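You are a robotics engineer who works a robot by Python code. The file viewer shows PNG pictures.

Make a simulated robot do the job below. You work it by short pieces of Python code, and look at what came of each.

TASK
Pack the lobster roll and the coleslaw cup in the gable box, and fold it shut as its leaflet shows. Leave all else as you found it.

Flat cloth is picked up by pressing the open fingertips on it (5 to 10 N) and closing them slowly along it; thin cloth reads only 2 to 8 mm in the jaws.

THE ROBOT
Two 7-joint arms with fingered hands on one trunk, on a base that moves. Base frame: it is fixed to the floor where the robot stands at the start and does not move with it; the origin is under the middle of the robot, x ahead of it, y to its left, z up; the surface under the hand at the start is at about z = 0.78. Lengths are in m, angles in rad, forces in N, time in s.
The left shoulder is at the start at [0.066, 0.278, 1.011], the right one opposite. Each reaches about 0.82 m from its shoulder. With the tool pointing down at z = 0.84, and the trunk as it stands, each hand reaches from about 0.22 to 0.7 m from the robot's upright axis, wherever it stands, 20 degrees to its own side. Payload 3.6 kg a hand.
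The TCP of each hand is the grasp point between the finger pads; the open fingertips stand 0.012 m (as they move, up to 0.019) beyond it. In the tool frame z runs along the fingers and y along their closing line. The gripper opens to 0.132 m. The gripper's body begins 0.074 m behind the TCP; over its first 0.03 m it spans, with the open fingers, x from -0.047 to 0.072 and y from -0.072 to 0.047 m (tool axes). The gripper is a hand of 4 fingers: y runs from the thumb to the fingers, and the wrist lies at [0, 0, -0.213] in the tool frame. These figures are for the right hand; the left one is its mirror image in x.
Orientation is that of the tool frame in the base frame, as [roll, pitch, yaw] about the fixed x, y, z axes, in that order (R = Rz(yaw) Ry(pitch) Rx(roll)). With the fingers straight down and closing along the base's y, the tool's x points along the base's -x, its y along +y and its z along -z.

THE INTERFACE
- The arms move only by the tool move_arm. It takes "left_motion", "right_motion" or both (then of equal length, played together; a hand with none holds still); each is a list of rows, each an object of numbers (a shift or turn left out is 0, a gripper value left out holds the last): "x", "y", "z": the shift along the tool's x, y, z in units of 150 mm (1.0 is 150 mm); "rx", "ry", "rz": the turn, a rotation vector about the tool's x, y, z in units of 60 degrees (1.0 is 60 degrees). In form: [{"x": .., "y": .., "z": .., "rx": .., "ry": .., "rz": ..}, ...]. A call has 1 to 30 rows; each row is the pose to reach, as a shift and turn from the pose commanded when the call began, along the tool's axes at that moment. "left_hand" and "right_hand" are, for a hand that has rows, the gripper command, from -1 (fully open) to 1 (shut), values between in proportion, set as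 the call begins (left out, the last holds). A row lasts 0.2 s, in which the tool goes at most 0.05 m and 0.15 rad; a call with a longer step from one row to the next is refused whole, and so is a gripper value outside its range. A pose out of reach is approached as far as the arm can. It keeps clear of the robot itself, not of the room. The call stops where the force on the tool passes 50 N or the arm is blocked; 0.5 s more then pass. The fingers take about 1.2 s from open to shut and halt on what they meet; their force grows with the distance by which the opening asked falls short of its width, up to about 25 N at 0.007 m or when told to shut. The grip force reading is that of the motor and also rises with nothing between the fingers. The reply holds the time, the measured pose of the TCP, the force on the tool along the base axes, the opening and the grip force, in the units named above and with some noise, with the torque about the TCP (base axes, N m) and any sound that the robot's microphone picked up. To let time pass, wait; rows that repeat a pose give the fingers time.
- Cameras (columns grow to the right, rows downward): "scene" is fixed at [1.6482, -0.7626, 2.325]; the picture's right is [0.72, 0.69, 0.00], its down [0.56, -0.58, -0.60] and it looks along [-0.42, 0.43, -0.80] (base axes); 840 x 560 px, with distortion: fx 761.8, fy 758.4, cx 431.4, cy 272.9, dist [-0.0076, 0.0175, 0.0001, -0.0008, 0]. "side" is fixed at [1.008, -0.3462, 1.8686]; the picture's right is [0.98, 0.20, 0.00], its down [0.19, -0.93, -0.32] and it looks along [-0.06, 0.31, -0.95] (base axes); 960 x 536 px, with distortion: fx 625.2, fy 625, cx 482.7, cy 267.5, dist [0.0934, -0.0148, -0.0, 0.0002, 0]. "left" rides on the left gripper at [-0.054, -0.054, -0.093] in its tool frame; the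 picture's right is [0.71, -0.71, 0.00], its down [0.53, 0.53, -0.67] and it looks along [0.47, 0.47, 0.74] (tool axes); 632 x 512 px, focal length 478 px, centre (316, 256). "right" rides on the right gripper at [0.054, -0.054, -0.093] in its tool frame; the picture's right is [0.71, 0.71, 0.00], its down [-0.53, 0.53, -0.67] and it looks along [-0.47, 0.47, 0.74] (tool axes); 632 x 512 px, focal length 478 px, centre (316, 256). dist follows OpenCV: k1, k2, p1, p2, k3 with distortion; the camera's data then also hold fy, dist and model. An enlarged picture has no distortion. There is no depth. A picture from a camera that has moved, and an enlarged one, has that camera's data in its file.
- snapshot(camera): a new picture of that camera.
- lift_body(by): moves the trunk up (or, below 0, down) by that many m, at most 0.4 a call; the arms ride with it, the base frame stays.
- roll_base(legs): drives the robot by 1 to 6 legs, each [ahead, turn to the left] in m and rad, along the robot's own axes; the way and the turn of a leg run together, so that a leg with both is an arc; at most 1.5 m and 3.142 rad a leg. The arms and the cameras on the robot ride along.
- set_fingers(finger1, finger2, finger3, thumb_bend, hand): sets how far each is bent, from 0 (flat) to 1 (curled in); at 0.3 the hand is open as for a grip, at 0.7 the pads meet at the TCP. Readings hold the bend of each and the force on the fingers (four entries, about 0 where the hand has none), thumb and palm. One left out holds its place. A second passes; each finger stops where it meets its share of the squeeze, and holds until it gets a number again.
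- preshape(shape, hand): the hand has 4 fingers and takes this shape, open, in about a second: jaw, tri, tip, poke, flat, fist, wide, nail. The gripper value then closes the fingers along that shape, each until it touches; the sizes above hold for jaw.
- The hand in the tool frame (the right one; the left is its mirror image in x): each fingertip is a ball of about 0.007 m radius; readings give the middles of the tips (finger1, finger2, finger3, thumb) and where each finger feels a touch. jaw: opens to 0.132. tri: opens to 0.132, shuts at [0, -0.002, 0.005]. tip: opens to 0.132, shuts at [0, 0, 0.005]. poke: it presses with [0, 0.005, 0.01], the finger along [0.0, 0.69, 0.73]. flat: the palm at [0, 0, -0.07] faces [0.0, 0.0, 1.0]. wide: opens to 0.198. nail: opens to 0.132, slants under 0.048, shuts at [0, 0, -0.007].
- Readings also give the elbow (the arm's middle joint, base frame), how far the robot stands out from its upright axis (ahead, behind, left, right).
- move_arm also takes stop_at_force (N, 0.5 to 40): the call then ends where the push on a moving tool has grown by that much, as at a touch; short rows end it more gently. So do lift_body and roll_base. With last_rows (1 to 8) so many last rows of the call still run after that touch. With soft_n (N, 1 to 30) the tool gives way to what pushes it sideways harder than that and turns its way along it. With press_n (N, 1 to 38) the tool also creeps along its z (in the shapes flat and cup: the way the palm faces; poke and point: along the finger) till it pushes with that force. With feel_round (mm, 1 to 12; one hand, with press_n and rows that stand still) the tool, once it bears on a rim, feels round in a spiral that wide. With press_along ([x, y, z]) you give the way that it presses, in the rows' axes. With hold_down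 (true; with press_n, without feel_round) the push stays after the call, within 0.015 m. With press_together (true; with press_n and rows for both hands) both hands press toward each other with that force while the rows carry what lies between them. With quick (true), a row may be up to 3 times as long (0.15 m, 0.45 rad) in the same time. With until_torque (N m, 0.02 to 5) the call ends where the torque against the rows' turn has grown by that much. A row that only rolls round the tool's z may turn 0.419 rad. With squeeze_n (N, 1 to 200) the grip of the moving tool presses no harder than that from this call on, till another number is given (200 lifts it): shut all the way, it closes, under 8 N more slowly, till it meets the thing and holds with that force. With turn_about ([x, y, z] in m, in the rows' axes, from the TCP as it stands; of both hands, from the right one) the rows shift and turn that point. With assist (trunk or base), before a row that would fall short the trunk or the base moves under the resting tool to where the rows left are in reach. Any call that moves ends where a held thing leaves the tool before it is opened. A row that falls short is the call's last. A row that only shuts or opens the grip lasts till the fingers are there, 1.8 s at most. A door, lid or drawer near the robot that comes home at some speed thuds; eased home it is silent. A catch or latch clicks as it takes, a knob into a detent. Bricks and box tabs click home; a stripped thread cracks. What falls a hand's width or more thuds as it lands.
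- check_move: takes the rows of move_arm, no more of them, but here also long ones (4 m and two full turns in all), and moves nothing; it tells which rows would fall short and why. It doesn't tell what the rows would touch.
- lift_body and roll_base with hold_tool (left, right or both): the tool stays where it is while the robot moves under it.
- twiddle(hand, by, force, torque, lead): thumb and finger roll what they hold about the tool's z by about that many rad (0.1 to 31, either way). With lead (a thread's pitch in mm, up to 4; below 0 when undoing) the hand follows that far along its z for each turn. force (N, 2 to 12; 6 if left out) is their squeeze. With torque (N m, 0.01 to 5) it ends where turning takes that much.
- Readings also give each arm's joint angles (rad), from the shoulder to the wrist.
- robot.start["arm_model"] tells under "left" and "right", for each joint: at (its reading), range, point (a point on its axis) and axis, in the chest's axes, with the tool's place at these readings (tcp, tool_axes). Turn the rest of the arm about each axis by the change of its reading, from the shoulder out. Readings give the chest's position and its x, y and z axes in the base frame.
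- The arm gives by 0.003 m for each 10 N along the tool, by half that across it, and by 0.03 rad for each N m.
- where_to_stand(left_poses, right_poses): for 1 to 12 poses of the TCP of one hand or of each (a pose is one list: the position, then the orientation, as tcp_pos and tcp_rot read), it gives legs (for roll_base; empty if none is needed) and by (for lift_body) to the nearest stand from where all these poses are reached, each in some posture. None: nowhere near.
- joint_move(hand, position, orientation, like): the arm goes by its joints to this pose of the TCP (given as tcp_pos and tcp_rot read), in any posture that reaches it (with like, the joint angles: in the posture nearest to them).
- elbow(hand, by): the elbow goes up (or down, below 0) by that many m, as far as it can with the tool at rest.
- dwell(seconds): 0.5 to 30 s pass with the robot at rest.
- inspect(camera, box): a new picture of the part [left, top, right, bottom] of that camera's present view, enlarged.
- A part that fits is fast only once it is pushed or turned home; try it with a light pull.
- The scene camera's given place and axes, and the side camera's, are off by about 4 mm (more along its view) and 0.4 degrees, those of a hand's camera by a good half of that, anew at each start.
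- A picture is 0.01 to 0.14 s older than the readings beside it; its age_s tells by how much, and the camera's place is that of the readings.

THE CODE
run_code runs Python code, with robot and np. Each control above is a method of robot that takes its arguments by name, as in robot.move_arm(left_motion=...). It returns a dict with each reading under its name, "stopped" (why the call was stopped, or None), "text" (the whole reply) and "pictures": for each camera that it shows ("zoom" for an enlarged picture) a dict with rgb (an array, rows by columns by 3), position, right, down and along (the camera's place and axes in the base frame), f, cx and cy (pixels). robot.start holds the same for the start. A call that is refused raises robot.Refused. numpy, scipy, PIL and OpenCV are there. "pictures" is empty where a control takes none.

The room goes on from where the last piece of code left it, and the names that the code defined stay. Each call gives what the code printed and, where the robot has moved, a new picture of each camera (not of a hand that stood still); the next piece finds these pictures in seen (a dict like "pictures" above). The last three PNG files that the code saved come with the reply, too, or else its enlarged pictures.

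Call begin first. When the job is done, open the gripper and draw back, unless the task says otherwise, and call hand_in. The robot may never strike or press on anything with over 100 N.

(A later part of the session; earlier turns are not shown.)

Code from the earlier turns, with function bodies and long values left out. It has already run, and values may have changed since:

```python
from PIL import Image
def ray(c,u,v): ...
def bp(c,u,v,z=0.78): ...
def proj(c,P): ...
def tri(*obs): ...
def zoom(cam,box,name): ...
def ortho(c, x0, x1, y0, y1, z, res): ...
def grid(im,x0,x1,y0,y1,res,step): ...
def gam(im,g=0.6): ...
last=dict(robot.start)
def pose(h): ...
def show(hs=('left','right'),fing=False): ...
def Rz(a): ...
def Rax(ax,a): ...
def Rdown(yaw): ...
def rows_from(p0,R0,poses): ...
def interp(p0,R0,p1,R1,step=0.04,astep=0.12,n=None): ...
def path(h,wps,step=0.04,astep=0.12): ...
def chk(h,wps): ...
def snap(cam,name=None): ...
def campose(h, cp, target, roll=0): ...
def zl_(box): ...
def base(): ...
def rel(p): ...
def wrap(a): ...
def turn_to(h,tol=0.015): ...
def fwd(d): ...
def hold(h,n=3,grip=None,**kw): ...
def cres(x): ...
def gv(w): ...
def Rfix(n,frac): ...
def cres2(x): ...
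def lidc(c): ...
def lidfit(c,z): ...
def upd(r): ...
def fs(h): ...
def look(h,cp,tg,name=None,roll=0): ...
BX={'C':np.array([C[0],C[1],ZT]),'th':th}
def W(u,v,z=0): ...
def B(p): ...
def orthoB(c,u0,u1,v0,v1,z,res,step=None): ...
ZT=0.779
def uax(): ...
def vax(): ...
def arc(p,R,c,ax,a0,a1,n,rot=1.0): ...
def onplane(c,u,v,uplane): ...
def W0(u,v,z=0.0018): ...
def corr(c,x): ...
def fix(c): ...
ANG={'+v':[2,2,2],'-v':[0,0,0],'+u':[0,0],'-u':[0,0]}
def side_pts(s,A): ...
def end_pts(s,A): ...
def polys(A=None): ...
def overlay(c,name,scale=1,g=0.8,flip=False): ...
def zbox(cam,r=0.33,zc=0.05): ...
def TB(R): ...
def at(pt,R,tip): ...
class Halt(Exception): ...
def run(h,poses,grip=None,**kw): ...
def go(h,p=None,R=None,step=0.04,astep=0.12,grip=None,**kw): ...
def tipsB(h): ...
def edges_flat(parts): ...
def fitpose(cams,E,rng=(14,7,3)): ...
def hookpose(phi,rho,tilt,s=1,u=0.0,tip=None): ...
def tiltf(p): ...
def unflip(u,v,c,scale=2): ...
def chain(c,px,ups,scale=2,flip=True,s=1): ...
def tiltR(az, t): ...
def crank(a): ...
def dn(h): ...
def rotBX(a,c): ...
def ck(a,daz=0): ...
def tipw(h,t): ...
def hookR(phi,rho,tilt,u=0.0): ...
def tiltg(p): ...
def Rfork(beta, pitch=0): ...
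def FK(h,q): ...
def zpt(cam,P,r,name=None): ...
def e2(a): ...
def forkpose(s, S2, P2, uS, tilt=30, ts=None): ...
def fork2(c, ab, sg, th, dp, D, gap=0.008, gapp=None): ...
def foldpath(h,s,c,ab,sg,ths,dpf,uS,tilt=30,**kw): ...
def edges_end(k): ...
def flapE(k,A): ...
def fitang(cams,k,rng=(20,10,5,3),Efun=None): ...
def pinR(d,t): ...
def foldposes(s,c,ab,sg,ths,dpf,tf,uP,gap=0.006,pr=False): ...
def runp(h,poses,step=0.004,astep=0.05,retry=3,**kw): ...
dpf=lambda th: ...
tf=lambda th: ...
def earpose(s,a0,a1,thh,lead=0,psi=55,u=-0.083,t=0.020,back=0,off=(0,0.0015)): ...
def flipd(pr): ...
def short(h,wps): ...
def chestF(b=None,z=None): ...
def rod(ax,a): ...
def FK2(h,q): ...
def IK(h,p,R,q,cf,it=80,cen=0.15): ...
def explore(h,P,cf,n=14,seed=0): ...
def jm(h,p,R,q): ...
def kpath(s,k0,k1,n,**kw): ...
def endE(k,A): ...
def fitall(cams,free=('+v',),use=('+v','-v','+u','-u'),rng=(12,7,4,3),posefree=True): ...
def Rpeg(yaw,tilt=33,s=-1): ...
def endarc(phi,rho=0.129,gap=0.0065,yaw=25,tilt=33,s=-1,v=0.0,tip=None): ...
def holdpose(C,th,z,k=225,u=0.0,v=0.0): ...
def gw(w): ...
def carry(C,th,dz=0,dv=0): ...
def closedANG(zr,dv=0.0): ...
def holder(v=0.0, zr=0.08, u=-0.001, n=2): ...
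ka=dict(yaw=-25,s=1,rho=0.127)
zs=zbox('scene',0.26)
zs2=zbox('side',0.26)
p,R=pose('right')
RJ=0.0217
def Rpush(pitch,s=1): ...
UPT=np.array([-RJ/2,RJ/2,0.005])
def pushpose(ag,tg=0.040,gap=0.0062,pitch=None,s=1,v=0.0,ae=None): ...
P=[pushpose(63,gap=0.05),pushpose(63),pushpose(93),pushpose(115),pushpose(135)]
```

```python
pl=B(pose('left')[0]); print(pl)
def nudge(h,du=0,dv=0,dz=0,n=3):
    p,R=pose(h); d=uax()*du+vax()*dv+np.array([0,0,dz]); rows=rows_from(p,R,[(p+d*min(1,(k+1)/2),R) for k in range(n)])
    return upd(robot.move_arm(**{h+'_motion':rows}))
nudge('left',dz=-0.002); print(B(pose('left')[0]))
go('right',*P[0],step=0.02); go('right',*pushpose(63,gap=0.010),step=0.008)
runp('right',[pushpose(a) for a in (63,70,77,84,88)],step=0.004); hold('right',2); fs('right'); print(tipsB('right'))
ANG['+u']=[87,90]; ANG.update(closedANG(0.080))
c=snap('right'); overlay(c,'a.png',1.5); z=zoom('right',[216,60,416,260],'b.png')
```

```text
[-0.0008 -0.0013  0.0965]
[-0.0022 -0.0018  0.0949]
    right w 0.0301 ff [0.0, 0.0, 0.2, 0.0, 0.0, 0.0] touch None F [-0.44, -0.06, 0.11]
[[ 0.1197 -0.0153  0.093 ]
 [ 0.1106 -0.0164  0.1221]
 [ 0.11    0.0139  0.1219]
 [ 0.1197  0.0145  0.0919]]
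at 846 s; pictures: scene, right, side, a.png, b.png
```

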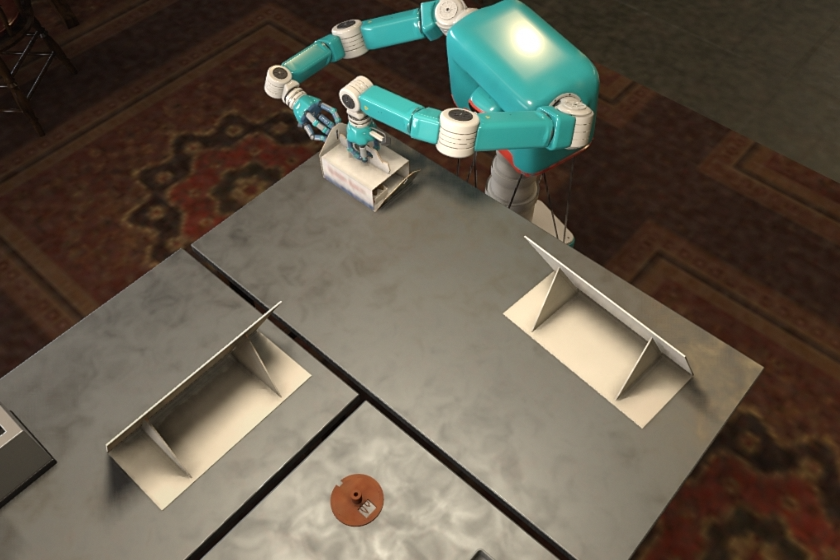

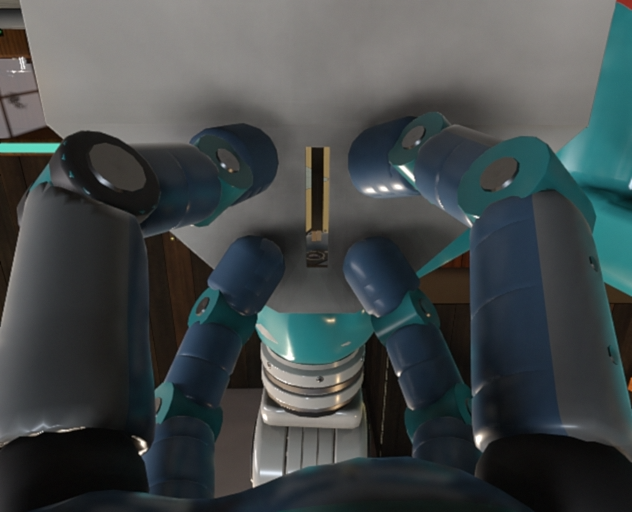

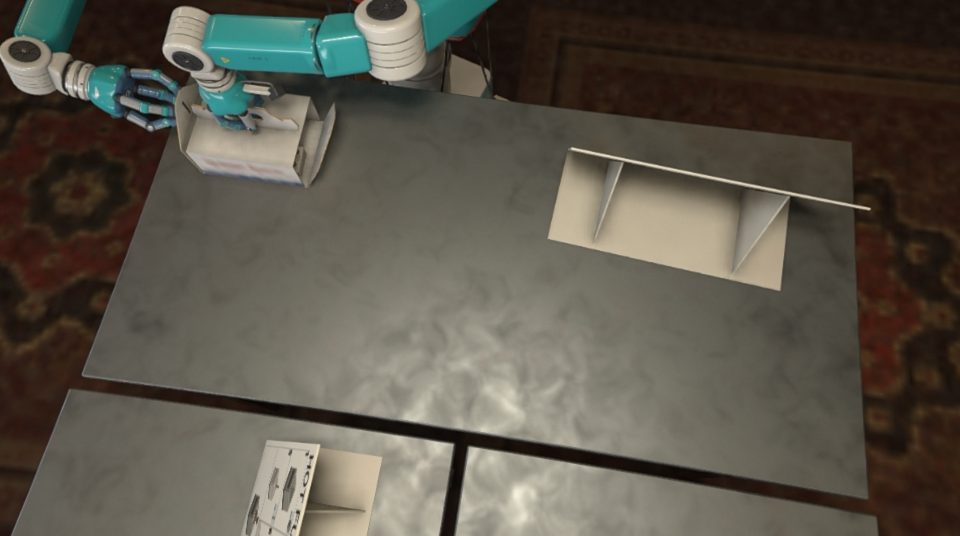

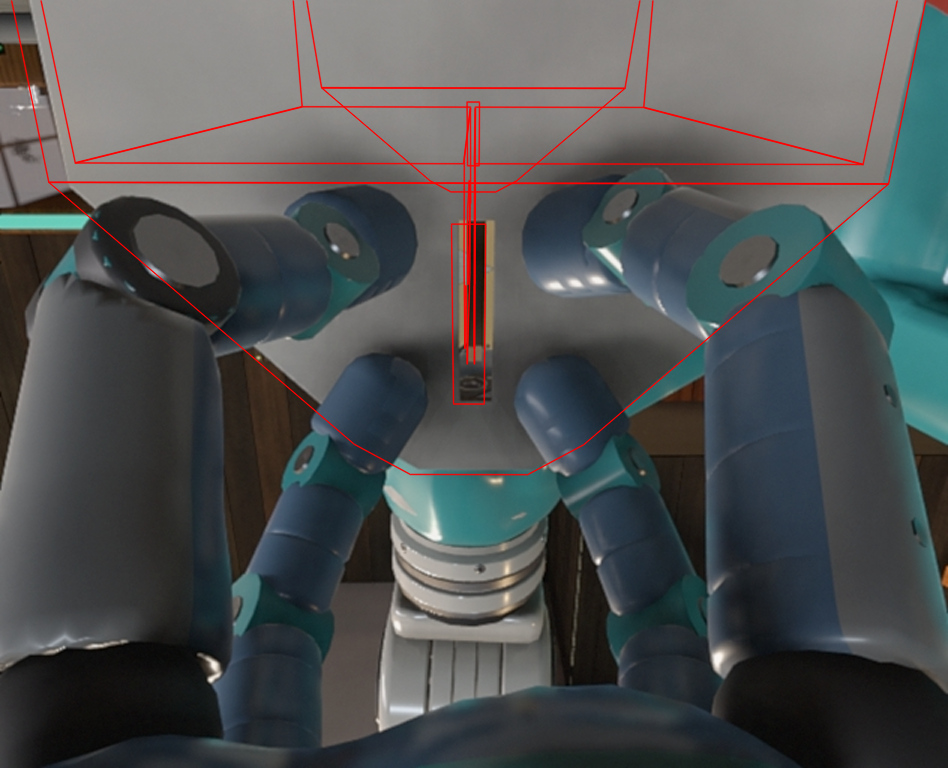

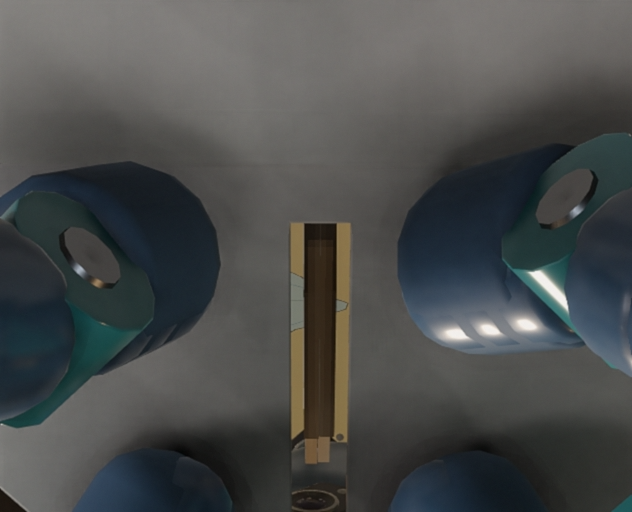

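```python
for a in (94,100,106):
    runp('right',[pushpose(a)],step=0.002,astep=0.03); fs('right')
runp('right',[pushpose(a) for a in (110,115)],step=0.002,astep=0.03); hold('right',2); fs('right'); fs('left'); print(tipsB('right'))
z=zoom('right',[216,110,416,310],'b.png')
zs=zbox('scene',0.2); Image.fromarray(gam(zs['rgb'],0.8)).save('a.png'); print(last['text'][-600:])
```

```text
right w 0.03 ff [0.0, 0.0, 0.3, 0.1, 0.1, 0.0] touch [None, None, [-0.0205, 0.0044, 0.0128], None] F [0.2, -0.6, 0.0]
    right w 0.0299 ff [0.0, 0.0, 0.7, 0.1, 0.0, 0.0] touch [None, None, [-0.0208, 0.005, 0.0127], None] F [-1.5, 0.1, 0.3]
    right w 0.03 ff [0.1, 0.0, 1.8, 0.0, 0.0, 0.0] touch [None, None, [-0.0215, 0.0043, 0.0135], None] F [-0.6, -0.2, 0.9]
    right w 0.0299 ff [0.0, 0.0, 1.6, 0.1, 0.0, 0.0] touch [None, None, [-0.0206, 0.0039, 0.0137], None] F [-1.66, 0.18, 1.01]
    left w 0.0058 ff [15.2, 18.6, 24.0, 0.1, 16.6, 0.0] touch [[-0.0066, -0.0028, 0.0047], [0.0026, 0.006, 0.006], [0.006, 0.0014, 0.0085], [-0.0023, -0.0043, 0.004]] F [0.18, -0.17, 2.61]
[[ 0.1036 -0.0145  0.0968]
 [ 0.0854 -0.0154  0.1213]
 [ 0.0846  0.0158  0.1206]
 [ 0.104   0.0152  0.0956]]
.0206, -0.0002, 0.0048], [-0.0002, 0.0221, 0.0045], [-0.0224, 0.0001, 0.0056], [0.0003, -0.022, 0.0052]]
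right_touch: [-, -, [-0.0206, 0.0039, 0.0137], -]
right_joint angles: [1.286, 0.904, -0.885, 1.326, 2.251, -1.424, -2.025]
right_elbow: [0.1295, 0.4335, 0.978]
right joints allow a turn about the tool's z of: [5.411, -1.047]
trunk travel left (down, up): [-0.284, 0.392]
robot x, y, heading: [0.6408, 0.6335, -1.826]
stands out: [0.629, 0.261, 0.345, 0.521]
chest position: [0.6367, 0.6145, 1.0063]
chest axes: [[-0.2473, -0.9627, -0.1102], [0.9685, -0.2488, 0.0001], [-0.0276, -0.1067, 0.9939]]
at 853 s; pictures: scene, right, side, b.png, a.png
```

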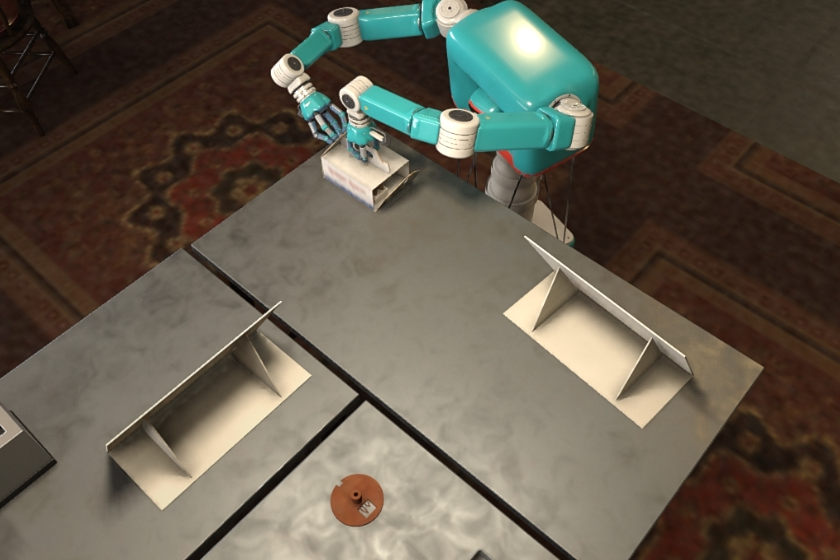

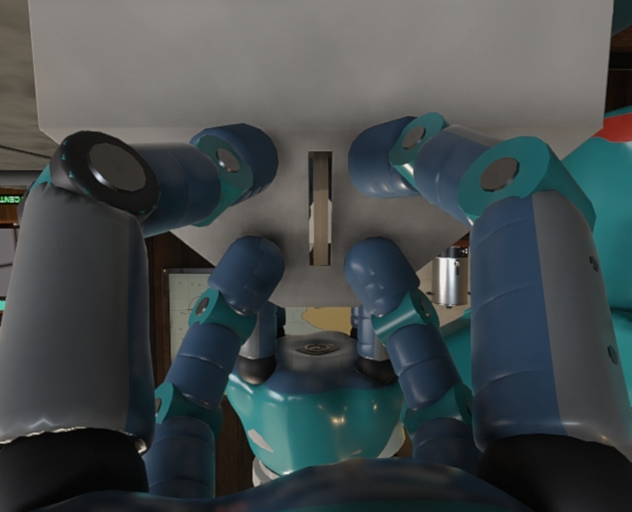

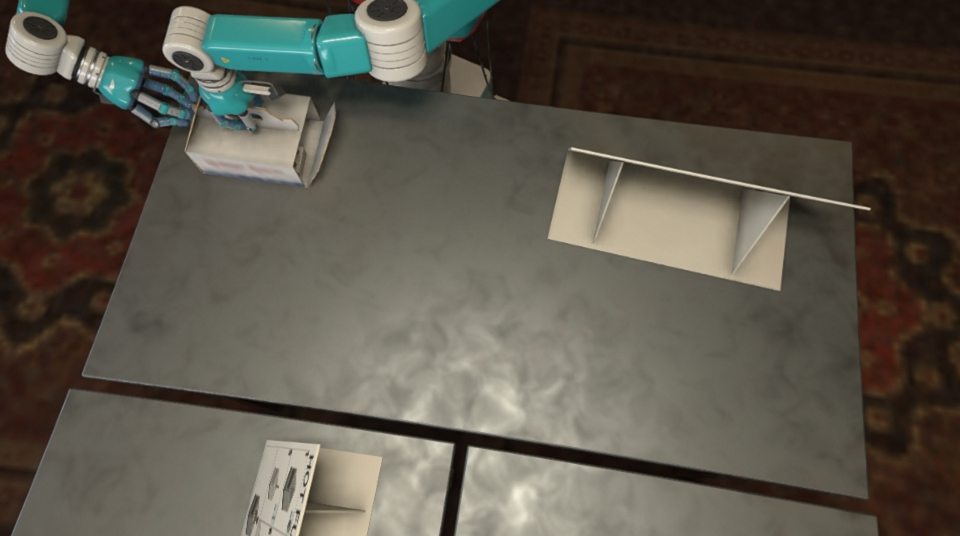

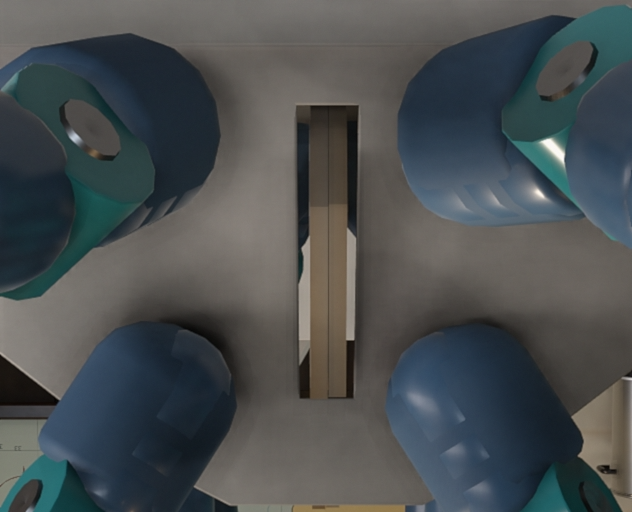

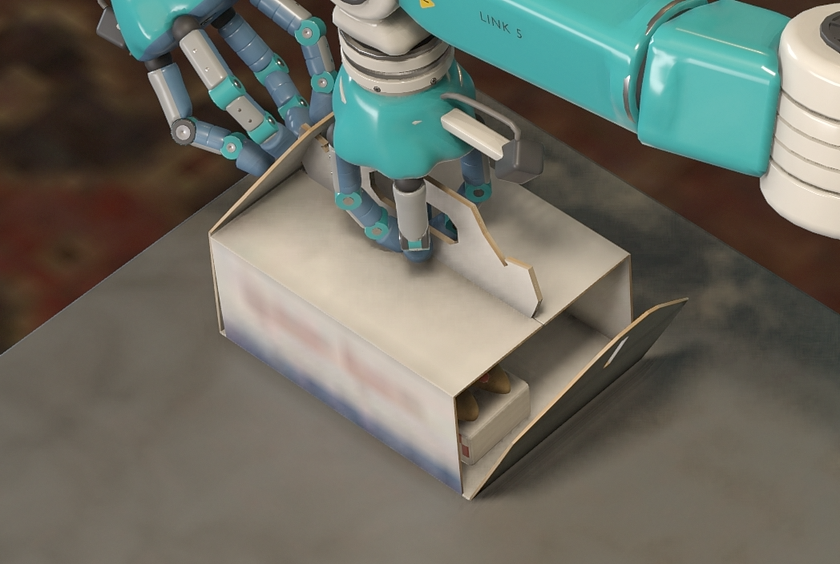

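```python
def snd(r):
    for l in r['text'].split('\n'):
        if any(w in l.lower() for w in ('sound','click','heard','thud')): print('   >>',l)
for a in (119,123,126,129,132,134,136):
    r=runp('right',[pushpose(a)],step=0.002,astep=0.03); snd(r); ff=last['right_finger forces']; print(a,ff,last['right_contact_force'],last['left_contact_force'],tipsB('right')[2])
    if sum(ff)>6: break
r=hold('right',2); snd(r)
z=zoom('right',[216,110,416,310],'b.png')
zs=zbox('scene',0.2); Image.fromarray(gam(zs['rgb'],0.8)).save('a.png'); z2=zpt('side',W(0.07,0,0.1),0.1,'c.png')
```

```text
119 [0.1, 0.5, 0.8, 0.1, 0.0, 0.0] [-1.7, -0.2, 0.1] [1.1, 0.0, 2.6] [0.0814 0.0168 0.1176]
   >> heard: click, click
123 [0.0, 0.1, 1.6, 0.0, 0.1, 0.1] [-1.3, -0.7, 0.9] [0.3, 0.6, 2.8] [0.0809 0.0156 0.1218]
126 [0.0, 3.3, 0.3, 0.0, 0.1, 0.0] [-1.5, 1.3, 2.8] [-0.7, -0.8, 2.7] [0.0774 0.0145 0.1152]
129 [0.0, 2.8, 0.4, 0.0, 0.0, 0.0] [-2.8, -0.4, 1.5] [0.5, -0.8, 0.7] [0.0753 0.0152 0.1167]
132 [0.0, 3.0, 2.4, 0.0, 0.0, 0.0] [-3.9, 0.8, 4.0] [0.3, 0.1, 0.9] [0.076  0.0151 0.1167]
134 [0.0, 3.3, 5.9, 0.0, 0.1, 0.0] [-6.5, -1.9, 6.8] [3.3, -0.2, 0.1] [0.0747 0.015  0.1181]
at 860 s; pictures: scene, right, side, b.png, a.png, c.png
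```

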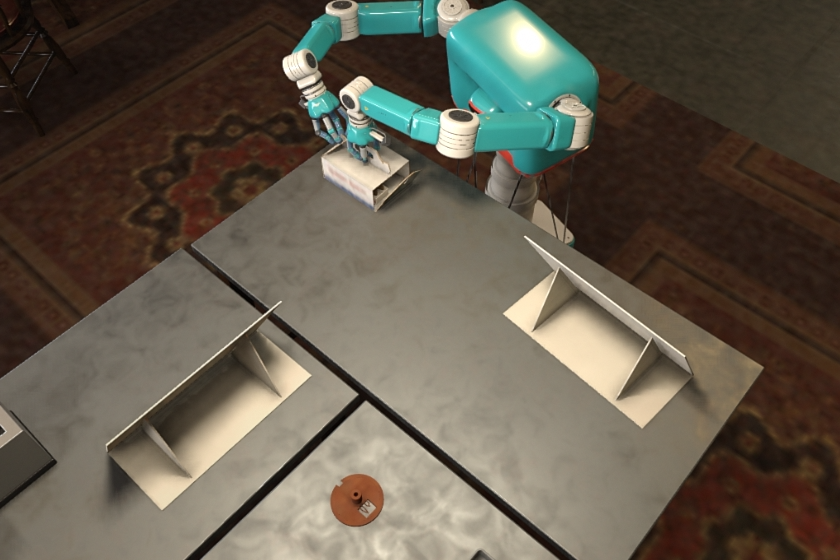

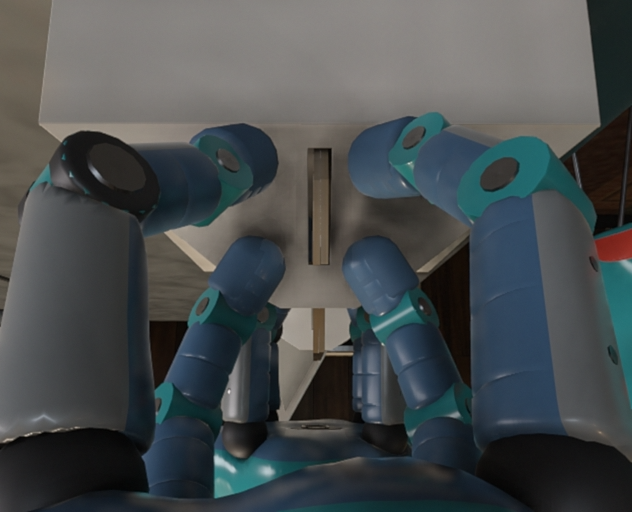

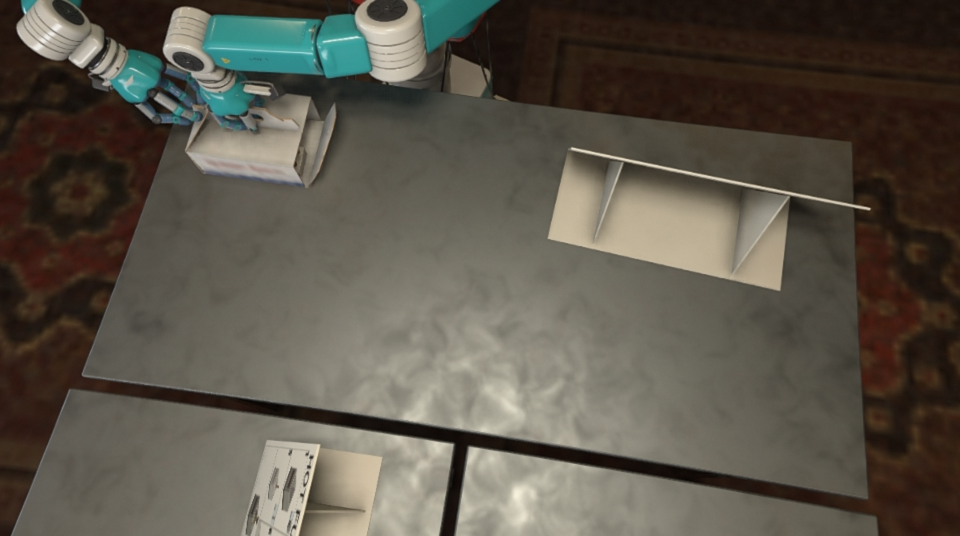

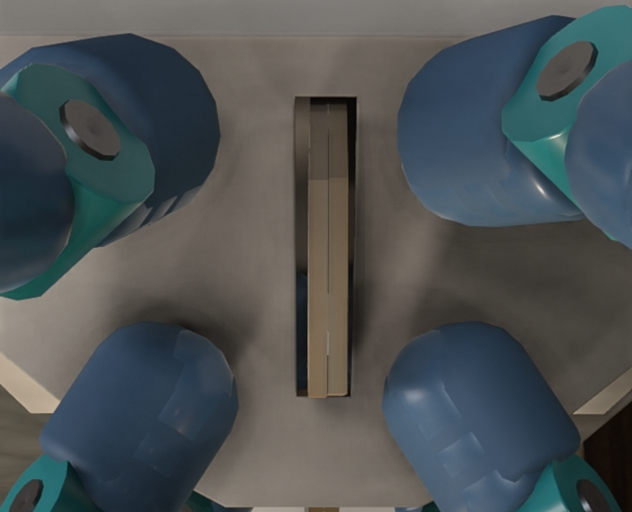

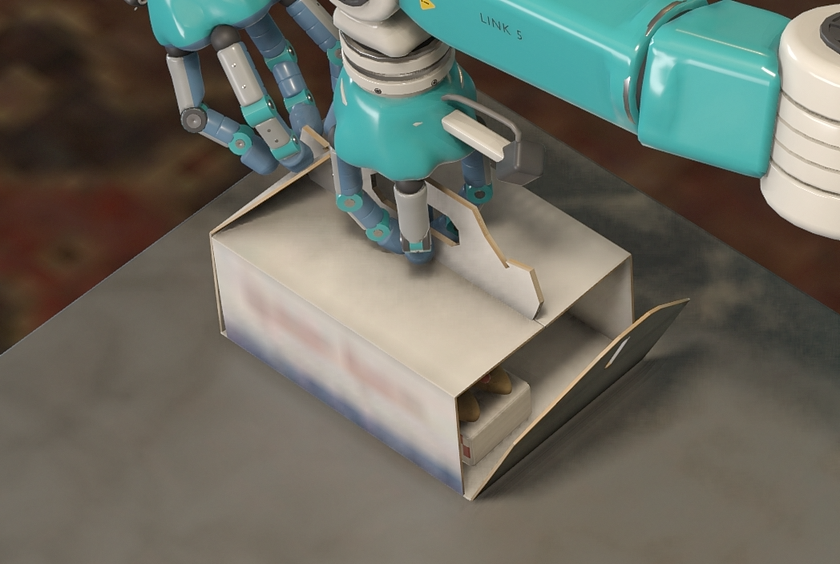

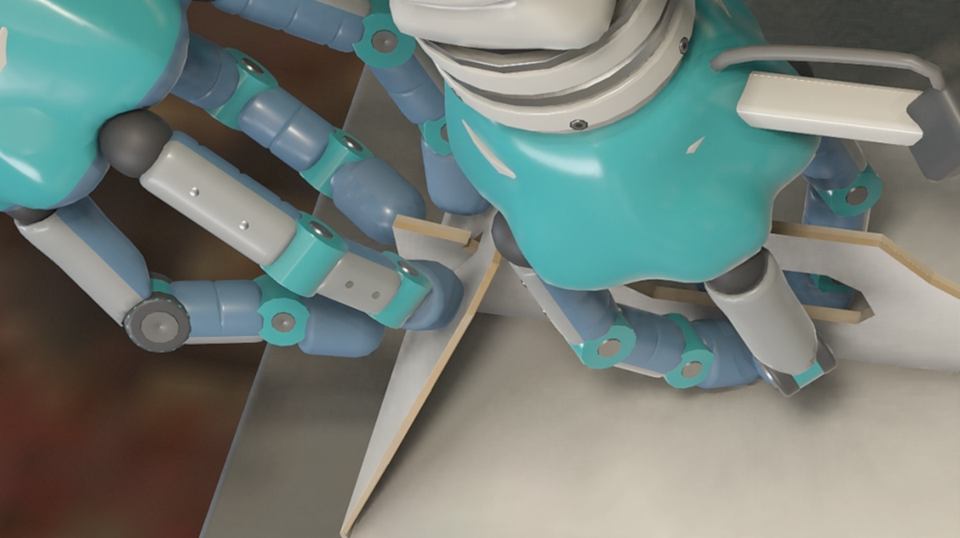

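```python
p,R=pose('right'); nrm=uax()*np.cos(np.radians(45))+np.array([0,0,np.sin(np.radians(45))])
r=runp('right',[(p+nrm*0.002,R)],step=0.002); snd(r); fs('right')
r=nudge('left',dz=0.002); snd(r); fs('left')
for d in (0.005,0.009,0.016,0.035):
    r=runp('right',[(p+nrm*d,R)],step=0.004); snd(r); print(d,last['right_finger forces'])
r=hold('right',3); snd(r); fs('left'); print(B(pose('left')[0]))
z=zoom('right',[216,60,416,260],'b.png')
zs=zbox('scene',0.2); Image.fromarray(gam(zs['rgb'],0.8)).save('a.png'); z2=zpt('side',W(0.07,0,0.1),0.1,'c.png')
```

```text
right w 0.0296 ff [0.0, 2.4, 4.8, 0.0, 0.0, 0.0] touch [None, [-0.0036, 0.0212, 0.0136], [-0.0195, 0.0043, 0.0127], None] F [-5.0, -0.4, 4.6]
    left w 0.0058 ff [14.1, 19.1, 20.0, 0.0, 16.2, 0.0] touch [[-0.0064, -0.0017, 0.0049], [0.0021, 0.006, 0.0062], [0.0046, 0.0018, 0.0067], [-0.0018, -0.0049, 0.0037]] F [3.6, 0.7, -4.0]
0.005 [0.1, 1.3, 2.6, 0.0, 0.1, 0.1]
   >> heard: click, click
0.009 [0.1, 0.0, 0.1, 0.1, 0.0, 0.0]
0.016 [0.0, 0.0, 0.1, 0.0, 0.1, 0.0]
0.035 [0.0, 0.1, 0.0, 0.0, 0.0, 0.1]
    left w 0.0058 ff [15.0, 18.5, 19.4, 0.0, 16.3, 0.0] touch [[-0.0063, -0.0015, 0.0046], [0.003, 0.0063, 0.0058], [0.0051, 0.0021, 0.007], [-0.0018, -0.0052, 0.003]] F [0.92, 0.14, 1.61]
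[ 0.0017 -0.0016  0.0972]
at 867 s; pictures: scene, right, left, side, b.png, a.png, c.png
```

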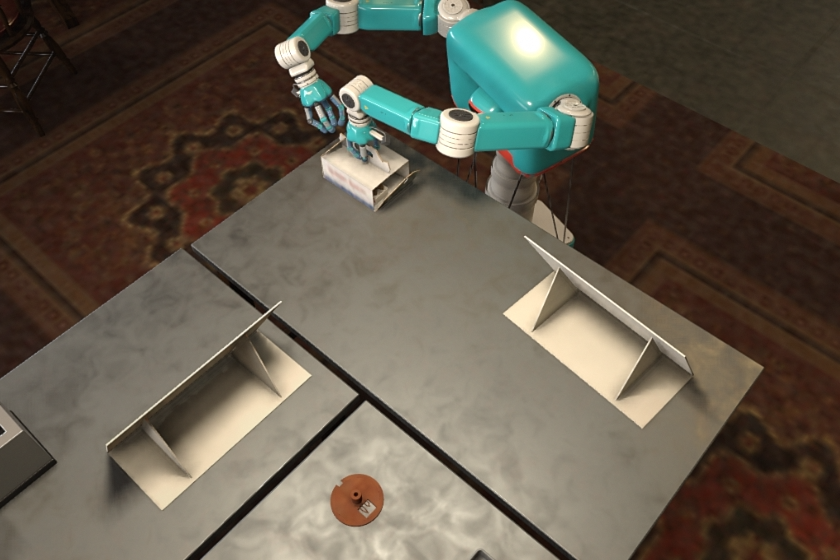

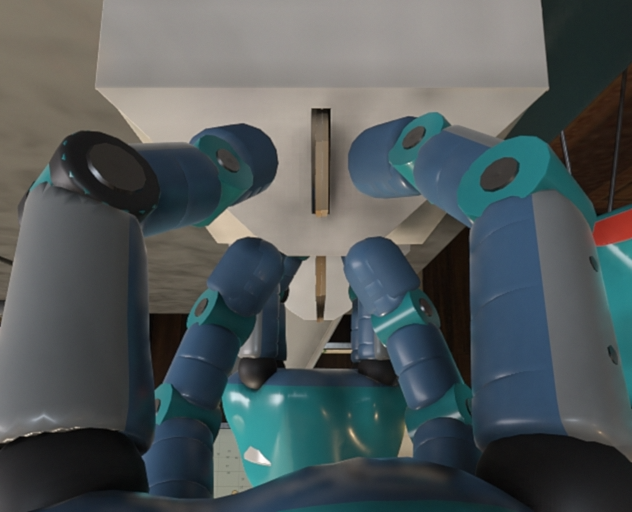

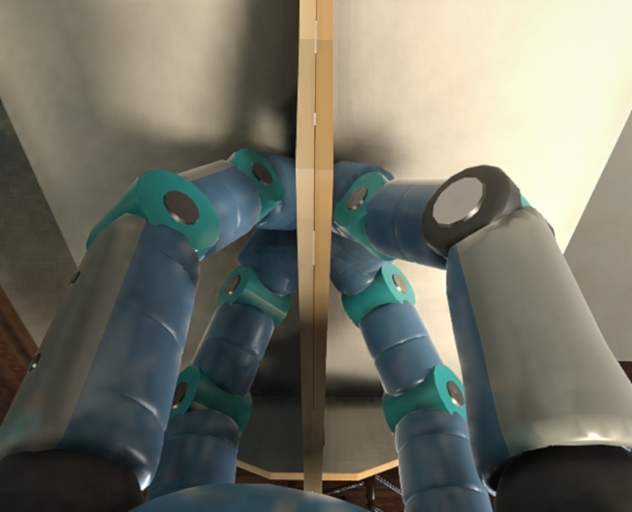

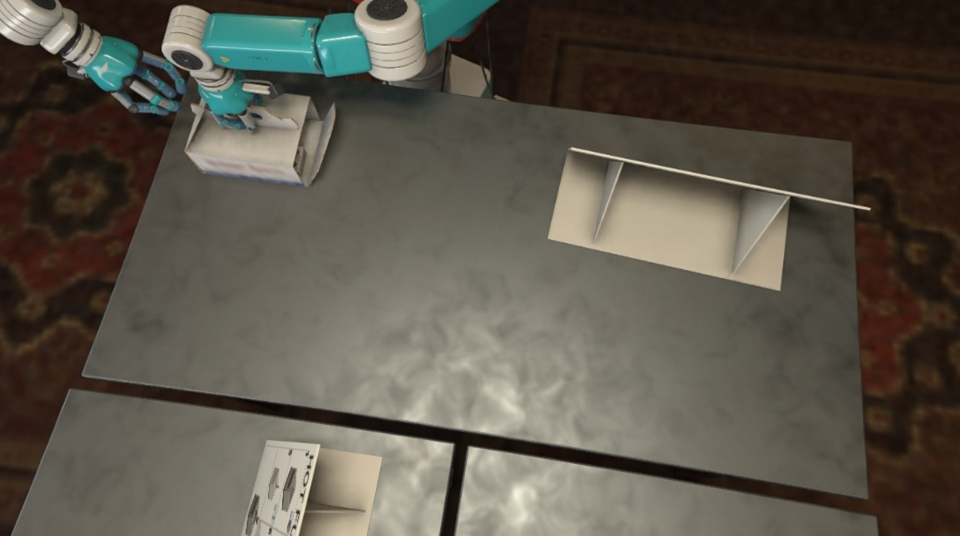

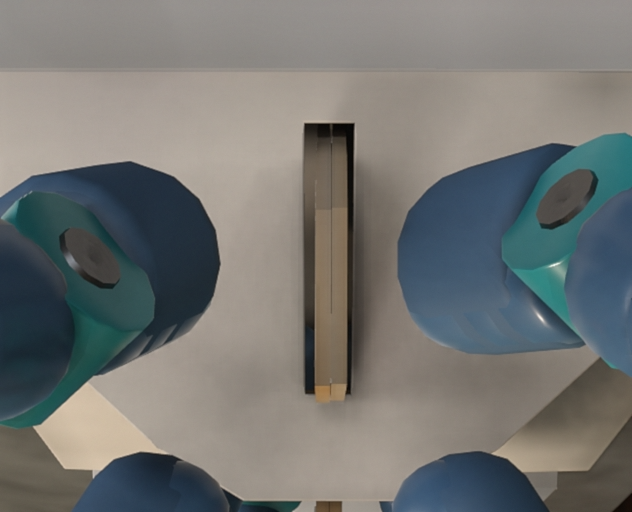

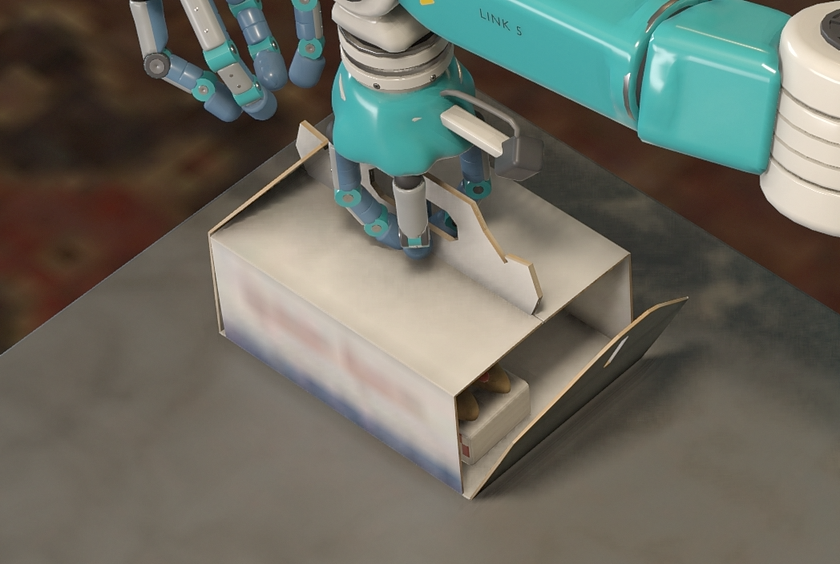

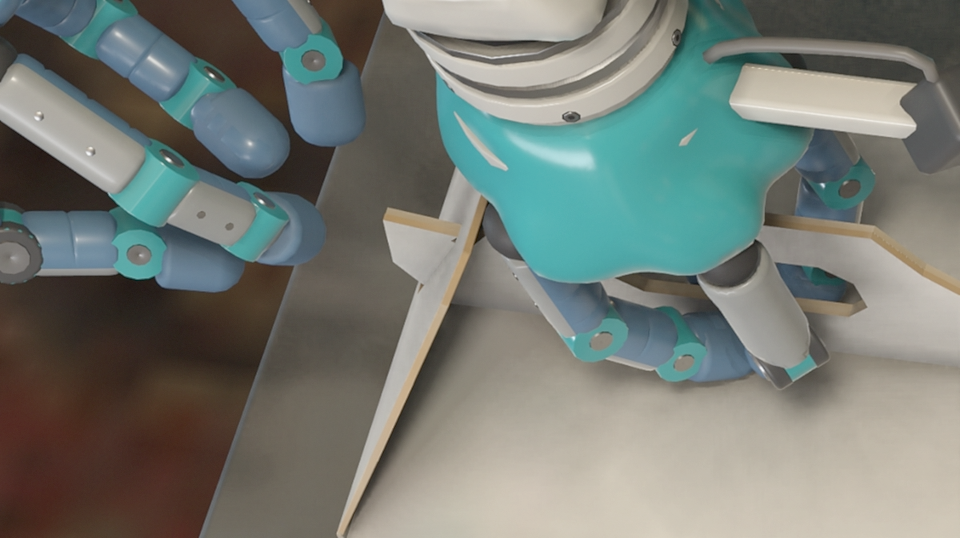

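```python
p,R=pose('right'); go('right',p+uax()*0.06+[0,0,0.01],R,step=0.02); go('right',W(0.26,-0.02,0.17),Rpush(30),step=0.03)
hold('left',3,grip=1.0,squeeze_n=22)
th0=BX['th']; C0=BX['C'].copy(); pG,RG=pose('left'); relp=Rz(th0).T@(pG-C0); relR=Rz(th0).T@RG; print(relp)
C1=np.array([0.475,0.180,ZT]); th1=th0+np.pi
PP=[carry(C0+(C1-C0)*f,th0+(th1-th0)*f,0.0) for f in np.linspace(0,1,25)[1:]]
print(short('left',PP[3::4]))
r=runp('left',PP[:12],step=0.004,astep=0.05); snd(r); fs('left')
zs=zbox('scene',0.22); Image.fromarray(gam(zs['rgb'],0.8)).save('a.png'); zs2=zbox('side',0.22); Image.fromarray(gam(zs2['rgb'],0.8)).save('b.png')
```

```text
[ 0.0018 -0.0015  0.097 ]
every row is in reach
    left w 0.0064 ff [22.8, 33.9, 25.6, 0.0, 30.3, 0.1] touch [[-0.0046, -0.0037, 0.0064], [0.0035, 0.0062, 0.0071], [0.0049, 0.0023, 0.0071], [-0.0021, -0.0054, 0.0038]] F [-0.9, 1.6, 1.1]
at 879 s; pictures: scene, right, left, side, a.png, b.png
```

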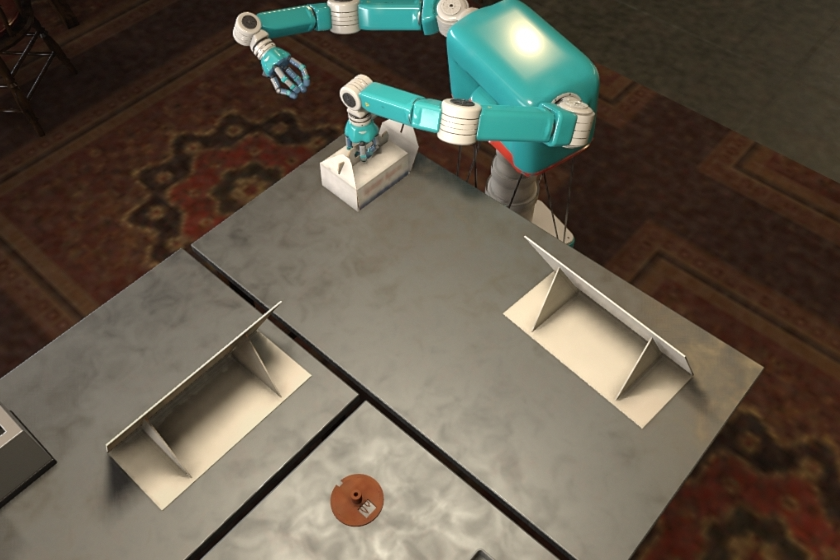

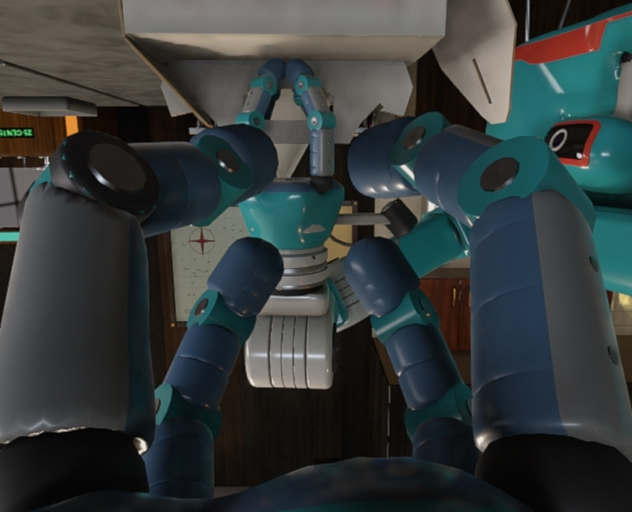

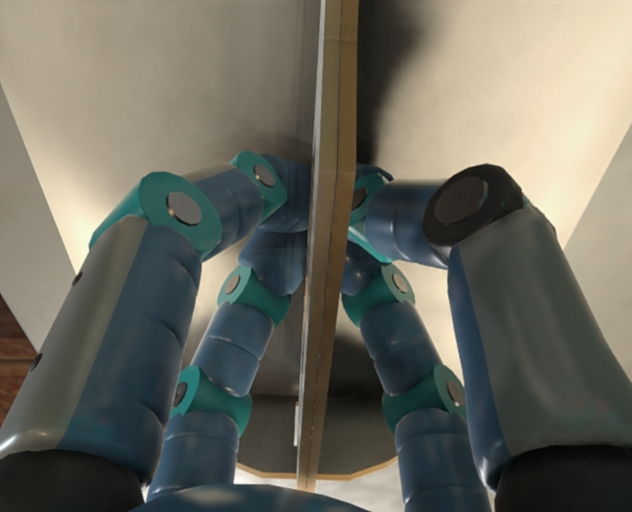

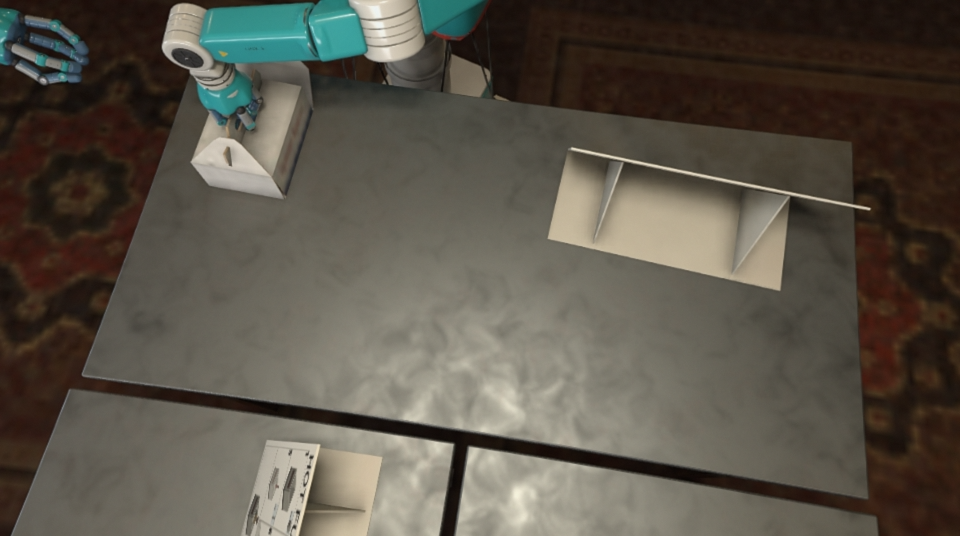

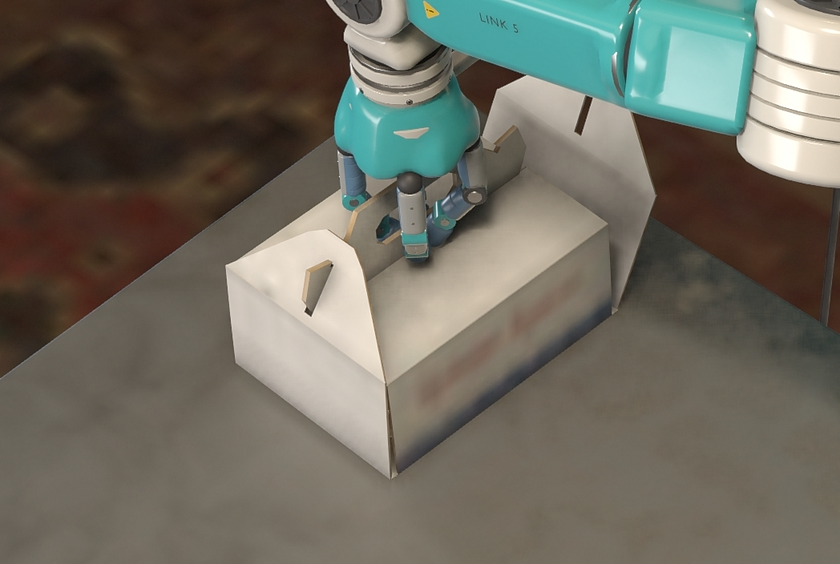

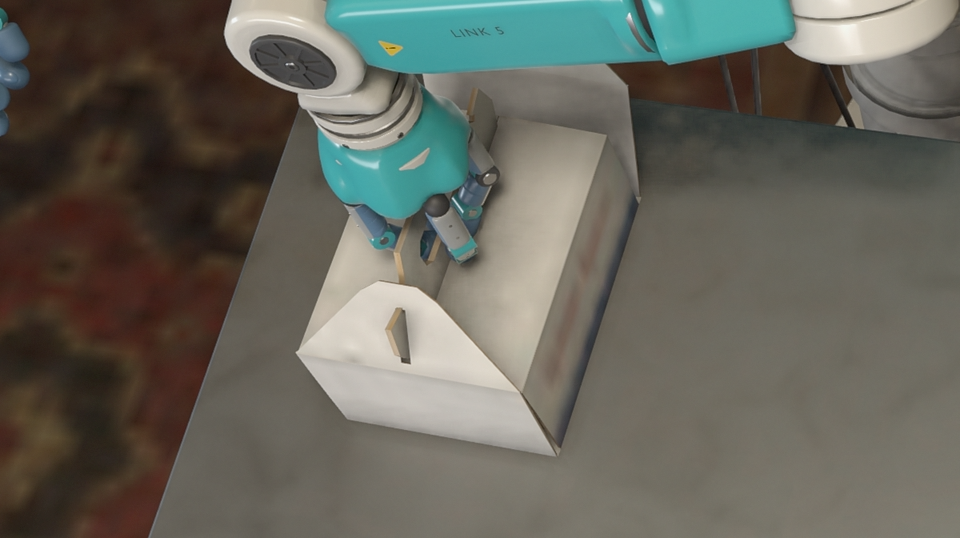

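```python
r=runp('left',PP[12:]+[carry(C1,th1+0.07),carry(C1,th1+0.01)],step=0.004,astep=0.05); snd(r); fs('left')
r=hold('left',5,grip=gw(0.02)); snd(r); fs('left')
p,R=pose('left')
for dz in (0.003,0.006,0.012):
    r=runp('left',[(p+[0,0,dz],R)],step=0.002); snd(r)
fs('left')
r=hold('left',4,grip=gw(0.045)); snd(r)
r=runp('left',[(p+[0,0,0.085],R)],step=0.015); snd(r)
BX['C']=C1.copy(); BX['th']=th1; ANG.update(closedANG(0.083)); ANG['+u']=[93,128]; ANG['-u']=[63.5,63.6]
zs=zbox('scene',0.22); zs2=zbox('side',0.22); fitall([zs,zs2],free=('+u','-u'),rng=(16,9,5,3))
overlay(zs,'a.png'); overlay(zs2,'b.png'); z1=zpt('scene',W(0.075,0,0.11),0.06,'c.png')
```

```text
left w 0.006 ff [25.1, 27.3, 27.5, 0.0, 26.1, 0.1] touch [[-0.0053, -0.0031, 0.0062], [0.0032, 0.0057, 0.0068], [0.0054, 0.0039, 0.0067], [-0.0027, -0.0052, 0.0039]] F [0.1, 0.4, -1.0]
    left w 0.0198 ff [0.0, 0.0, 0.0, 0.0, 0.4, 0.0] touch [None, None, None, [-0.003, -0.0181, 0.0134]] F [0.12, 0.15, -0.39]
    left w 0.0204 ff [0.1, 0.0, 0.0, 0.1, 0.0, 0.0] touch None F [0.3, -0.6, -0.5]
pose [0.4745 0.1776] 0.0463 d [-0.5 -2.4 -1. ] {'+u': [93.9, 127.3], '-u': [63.5, 61.9]} inl 297 of 384
at 896 s; pictures: scene, left, side, a.png, b.png, c.png
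```

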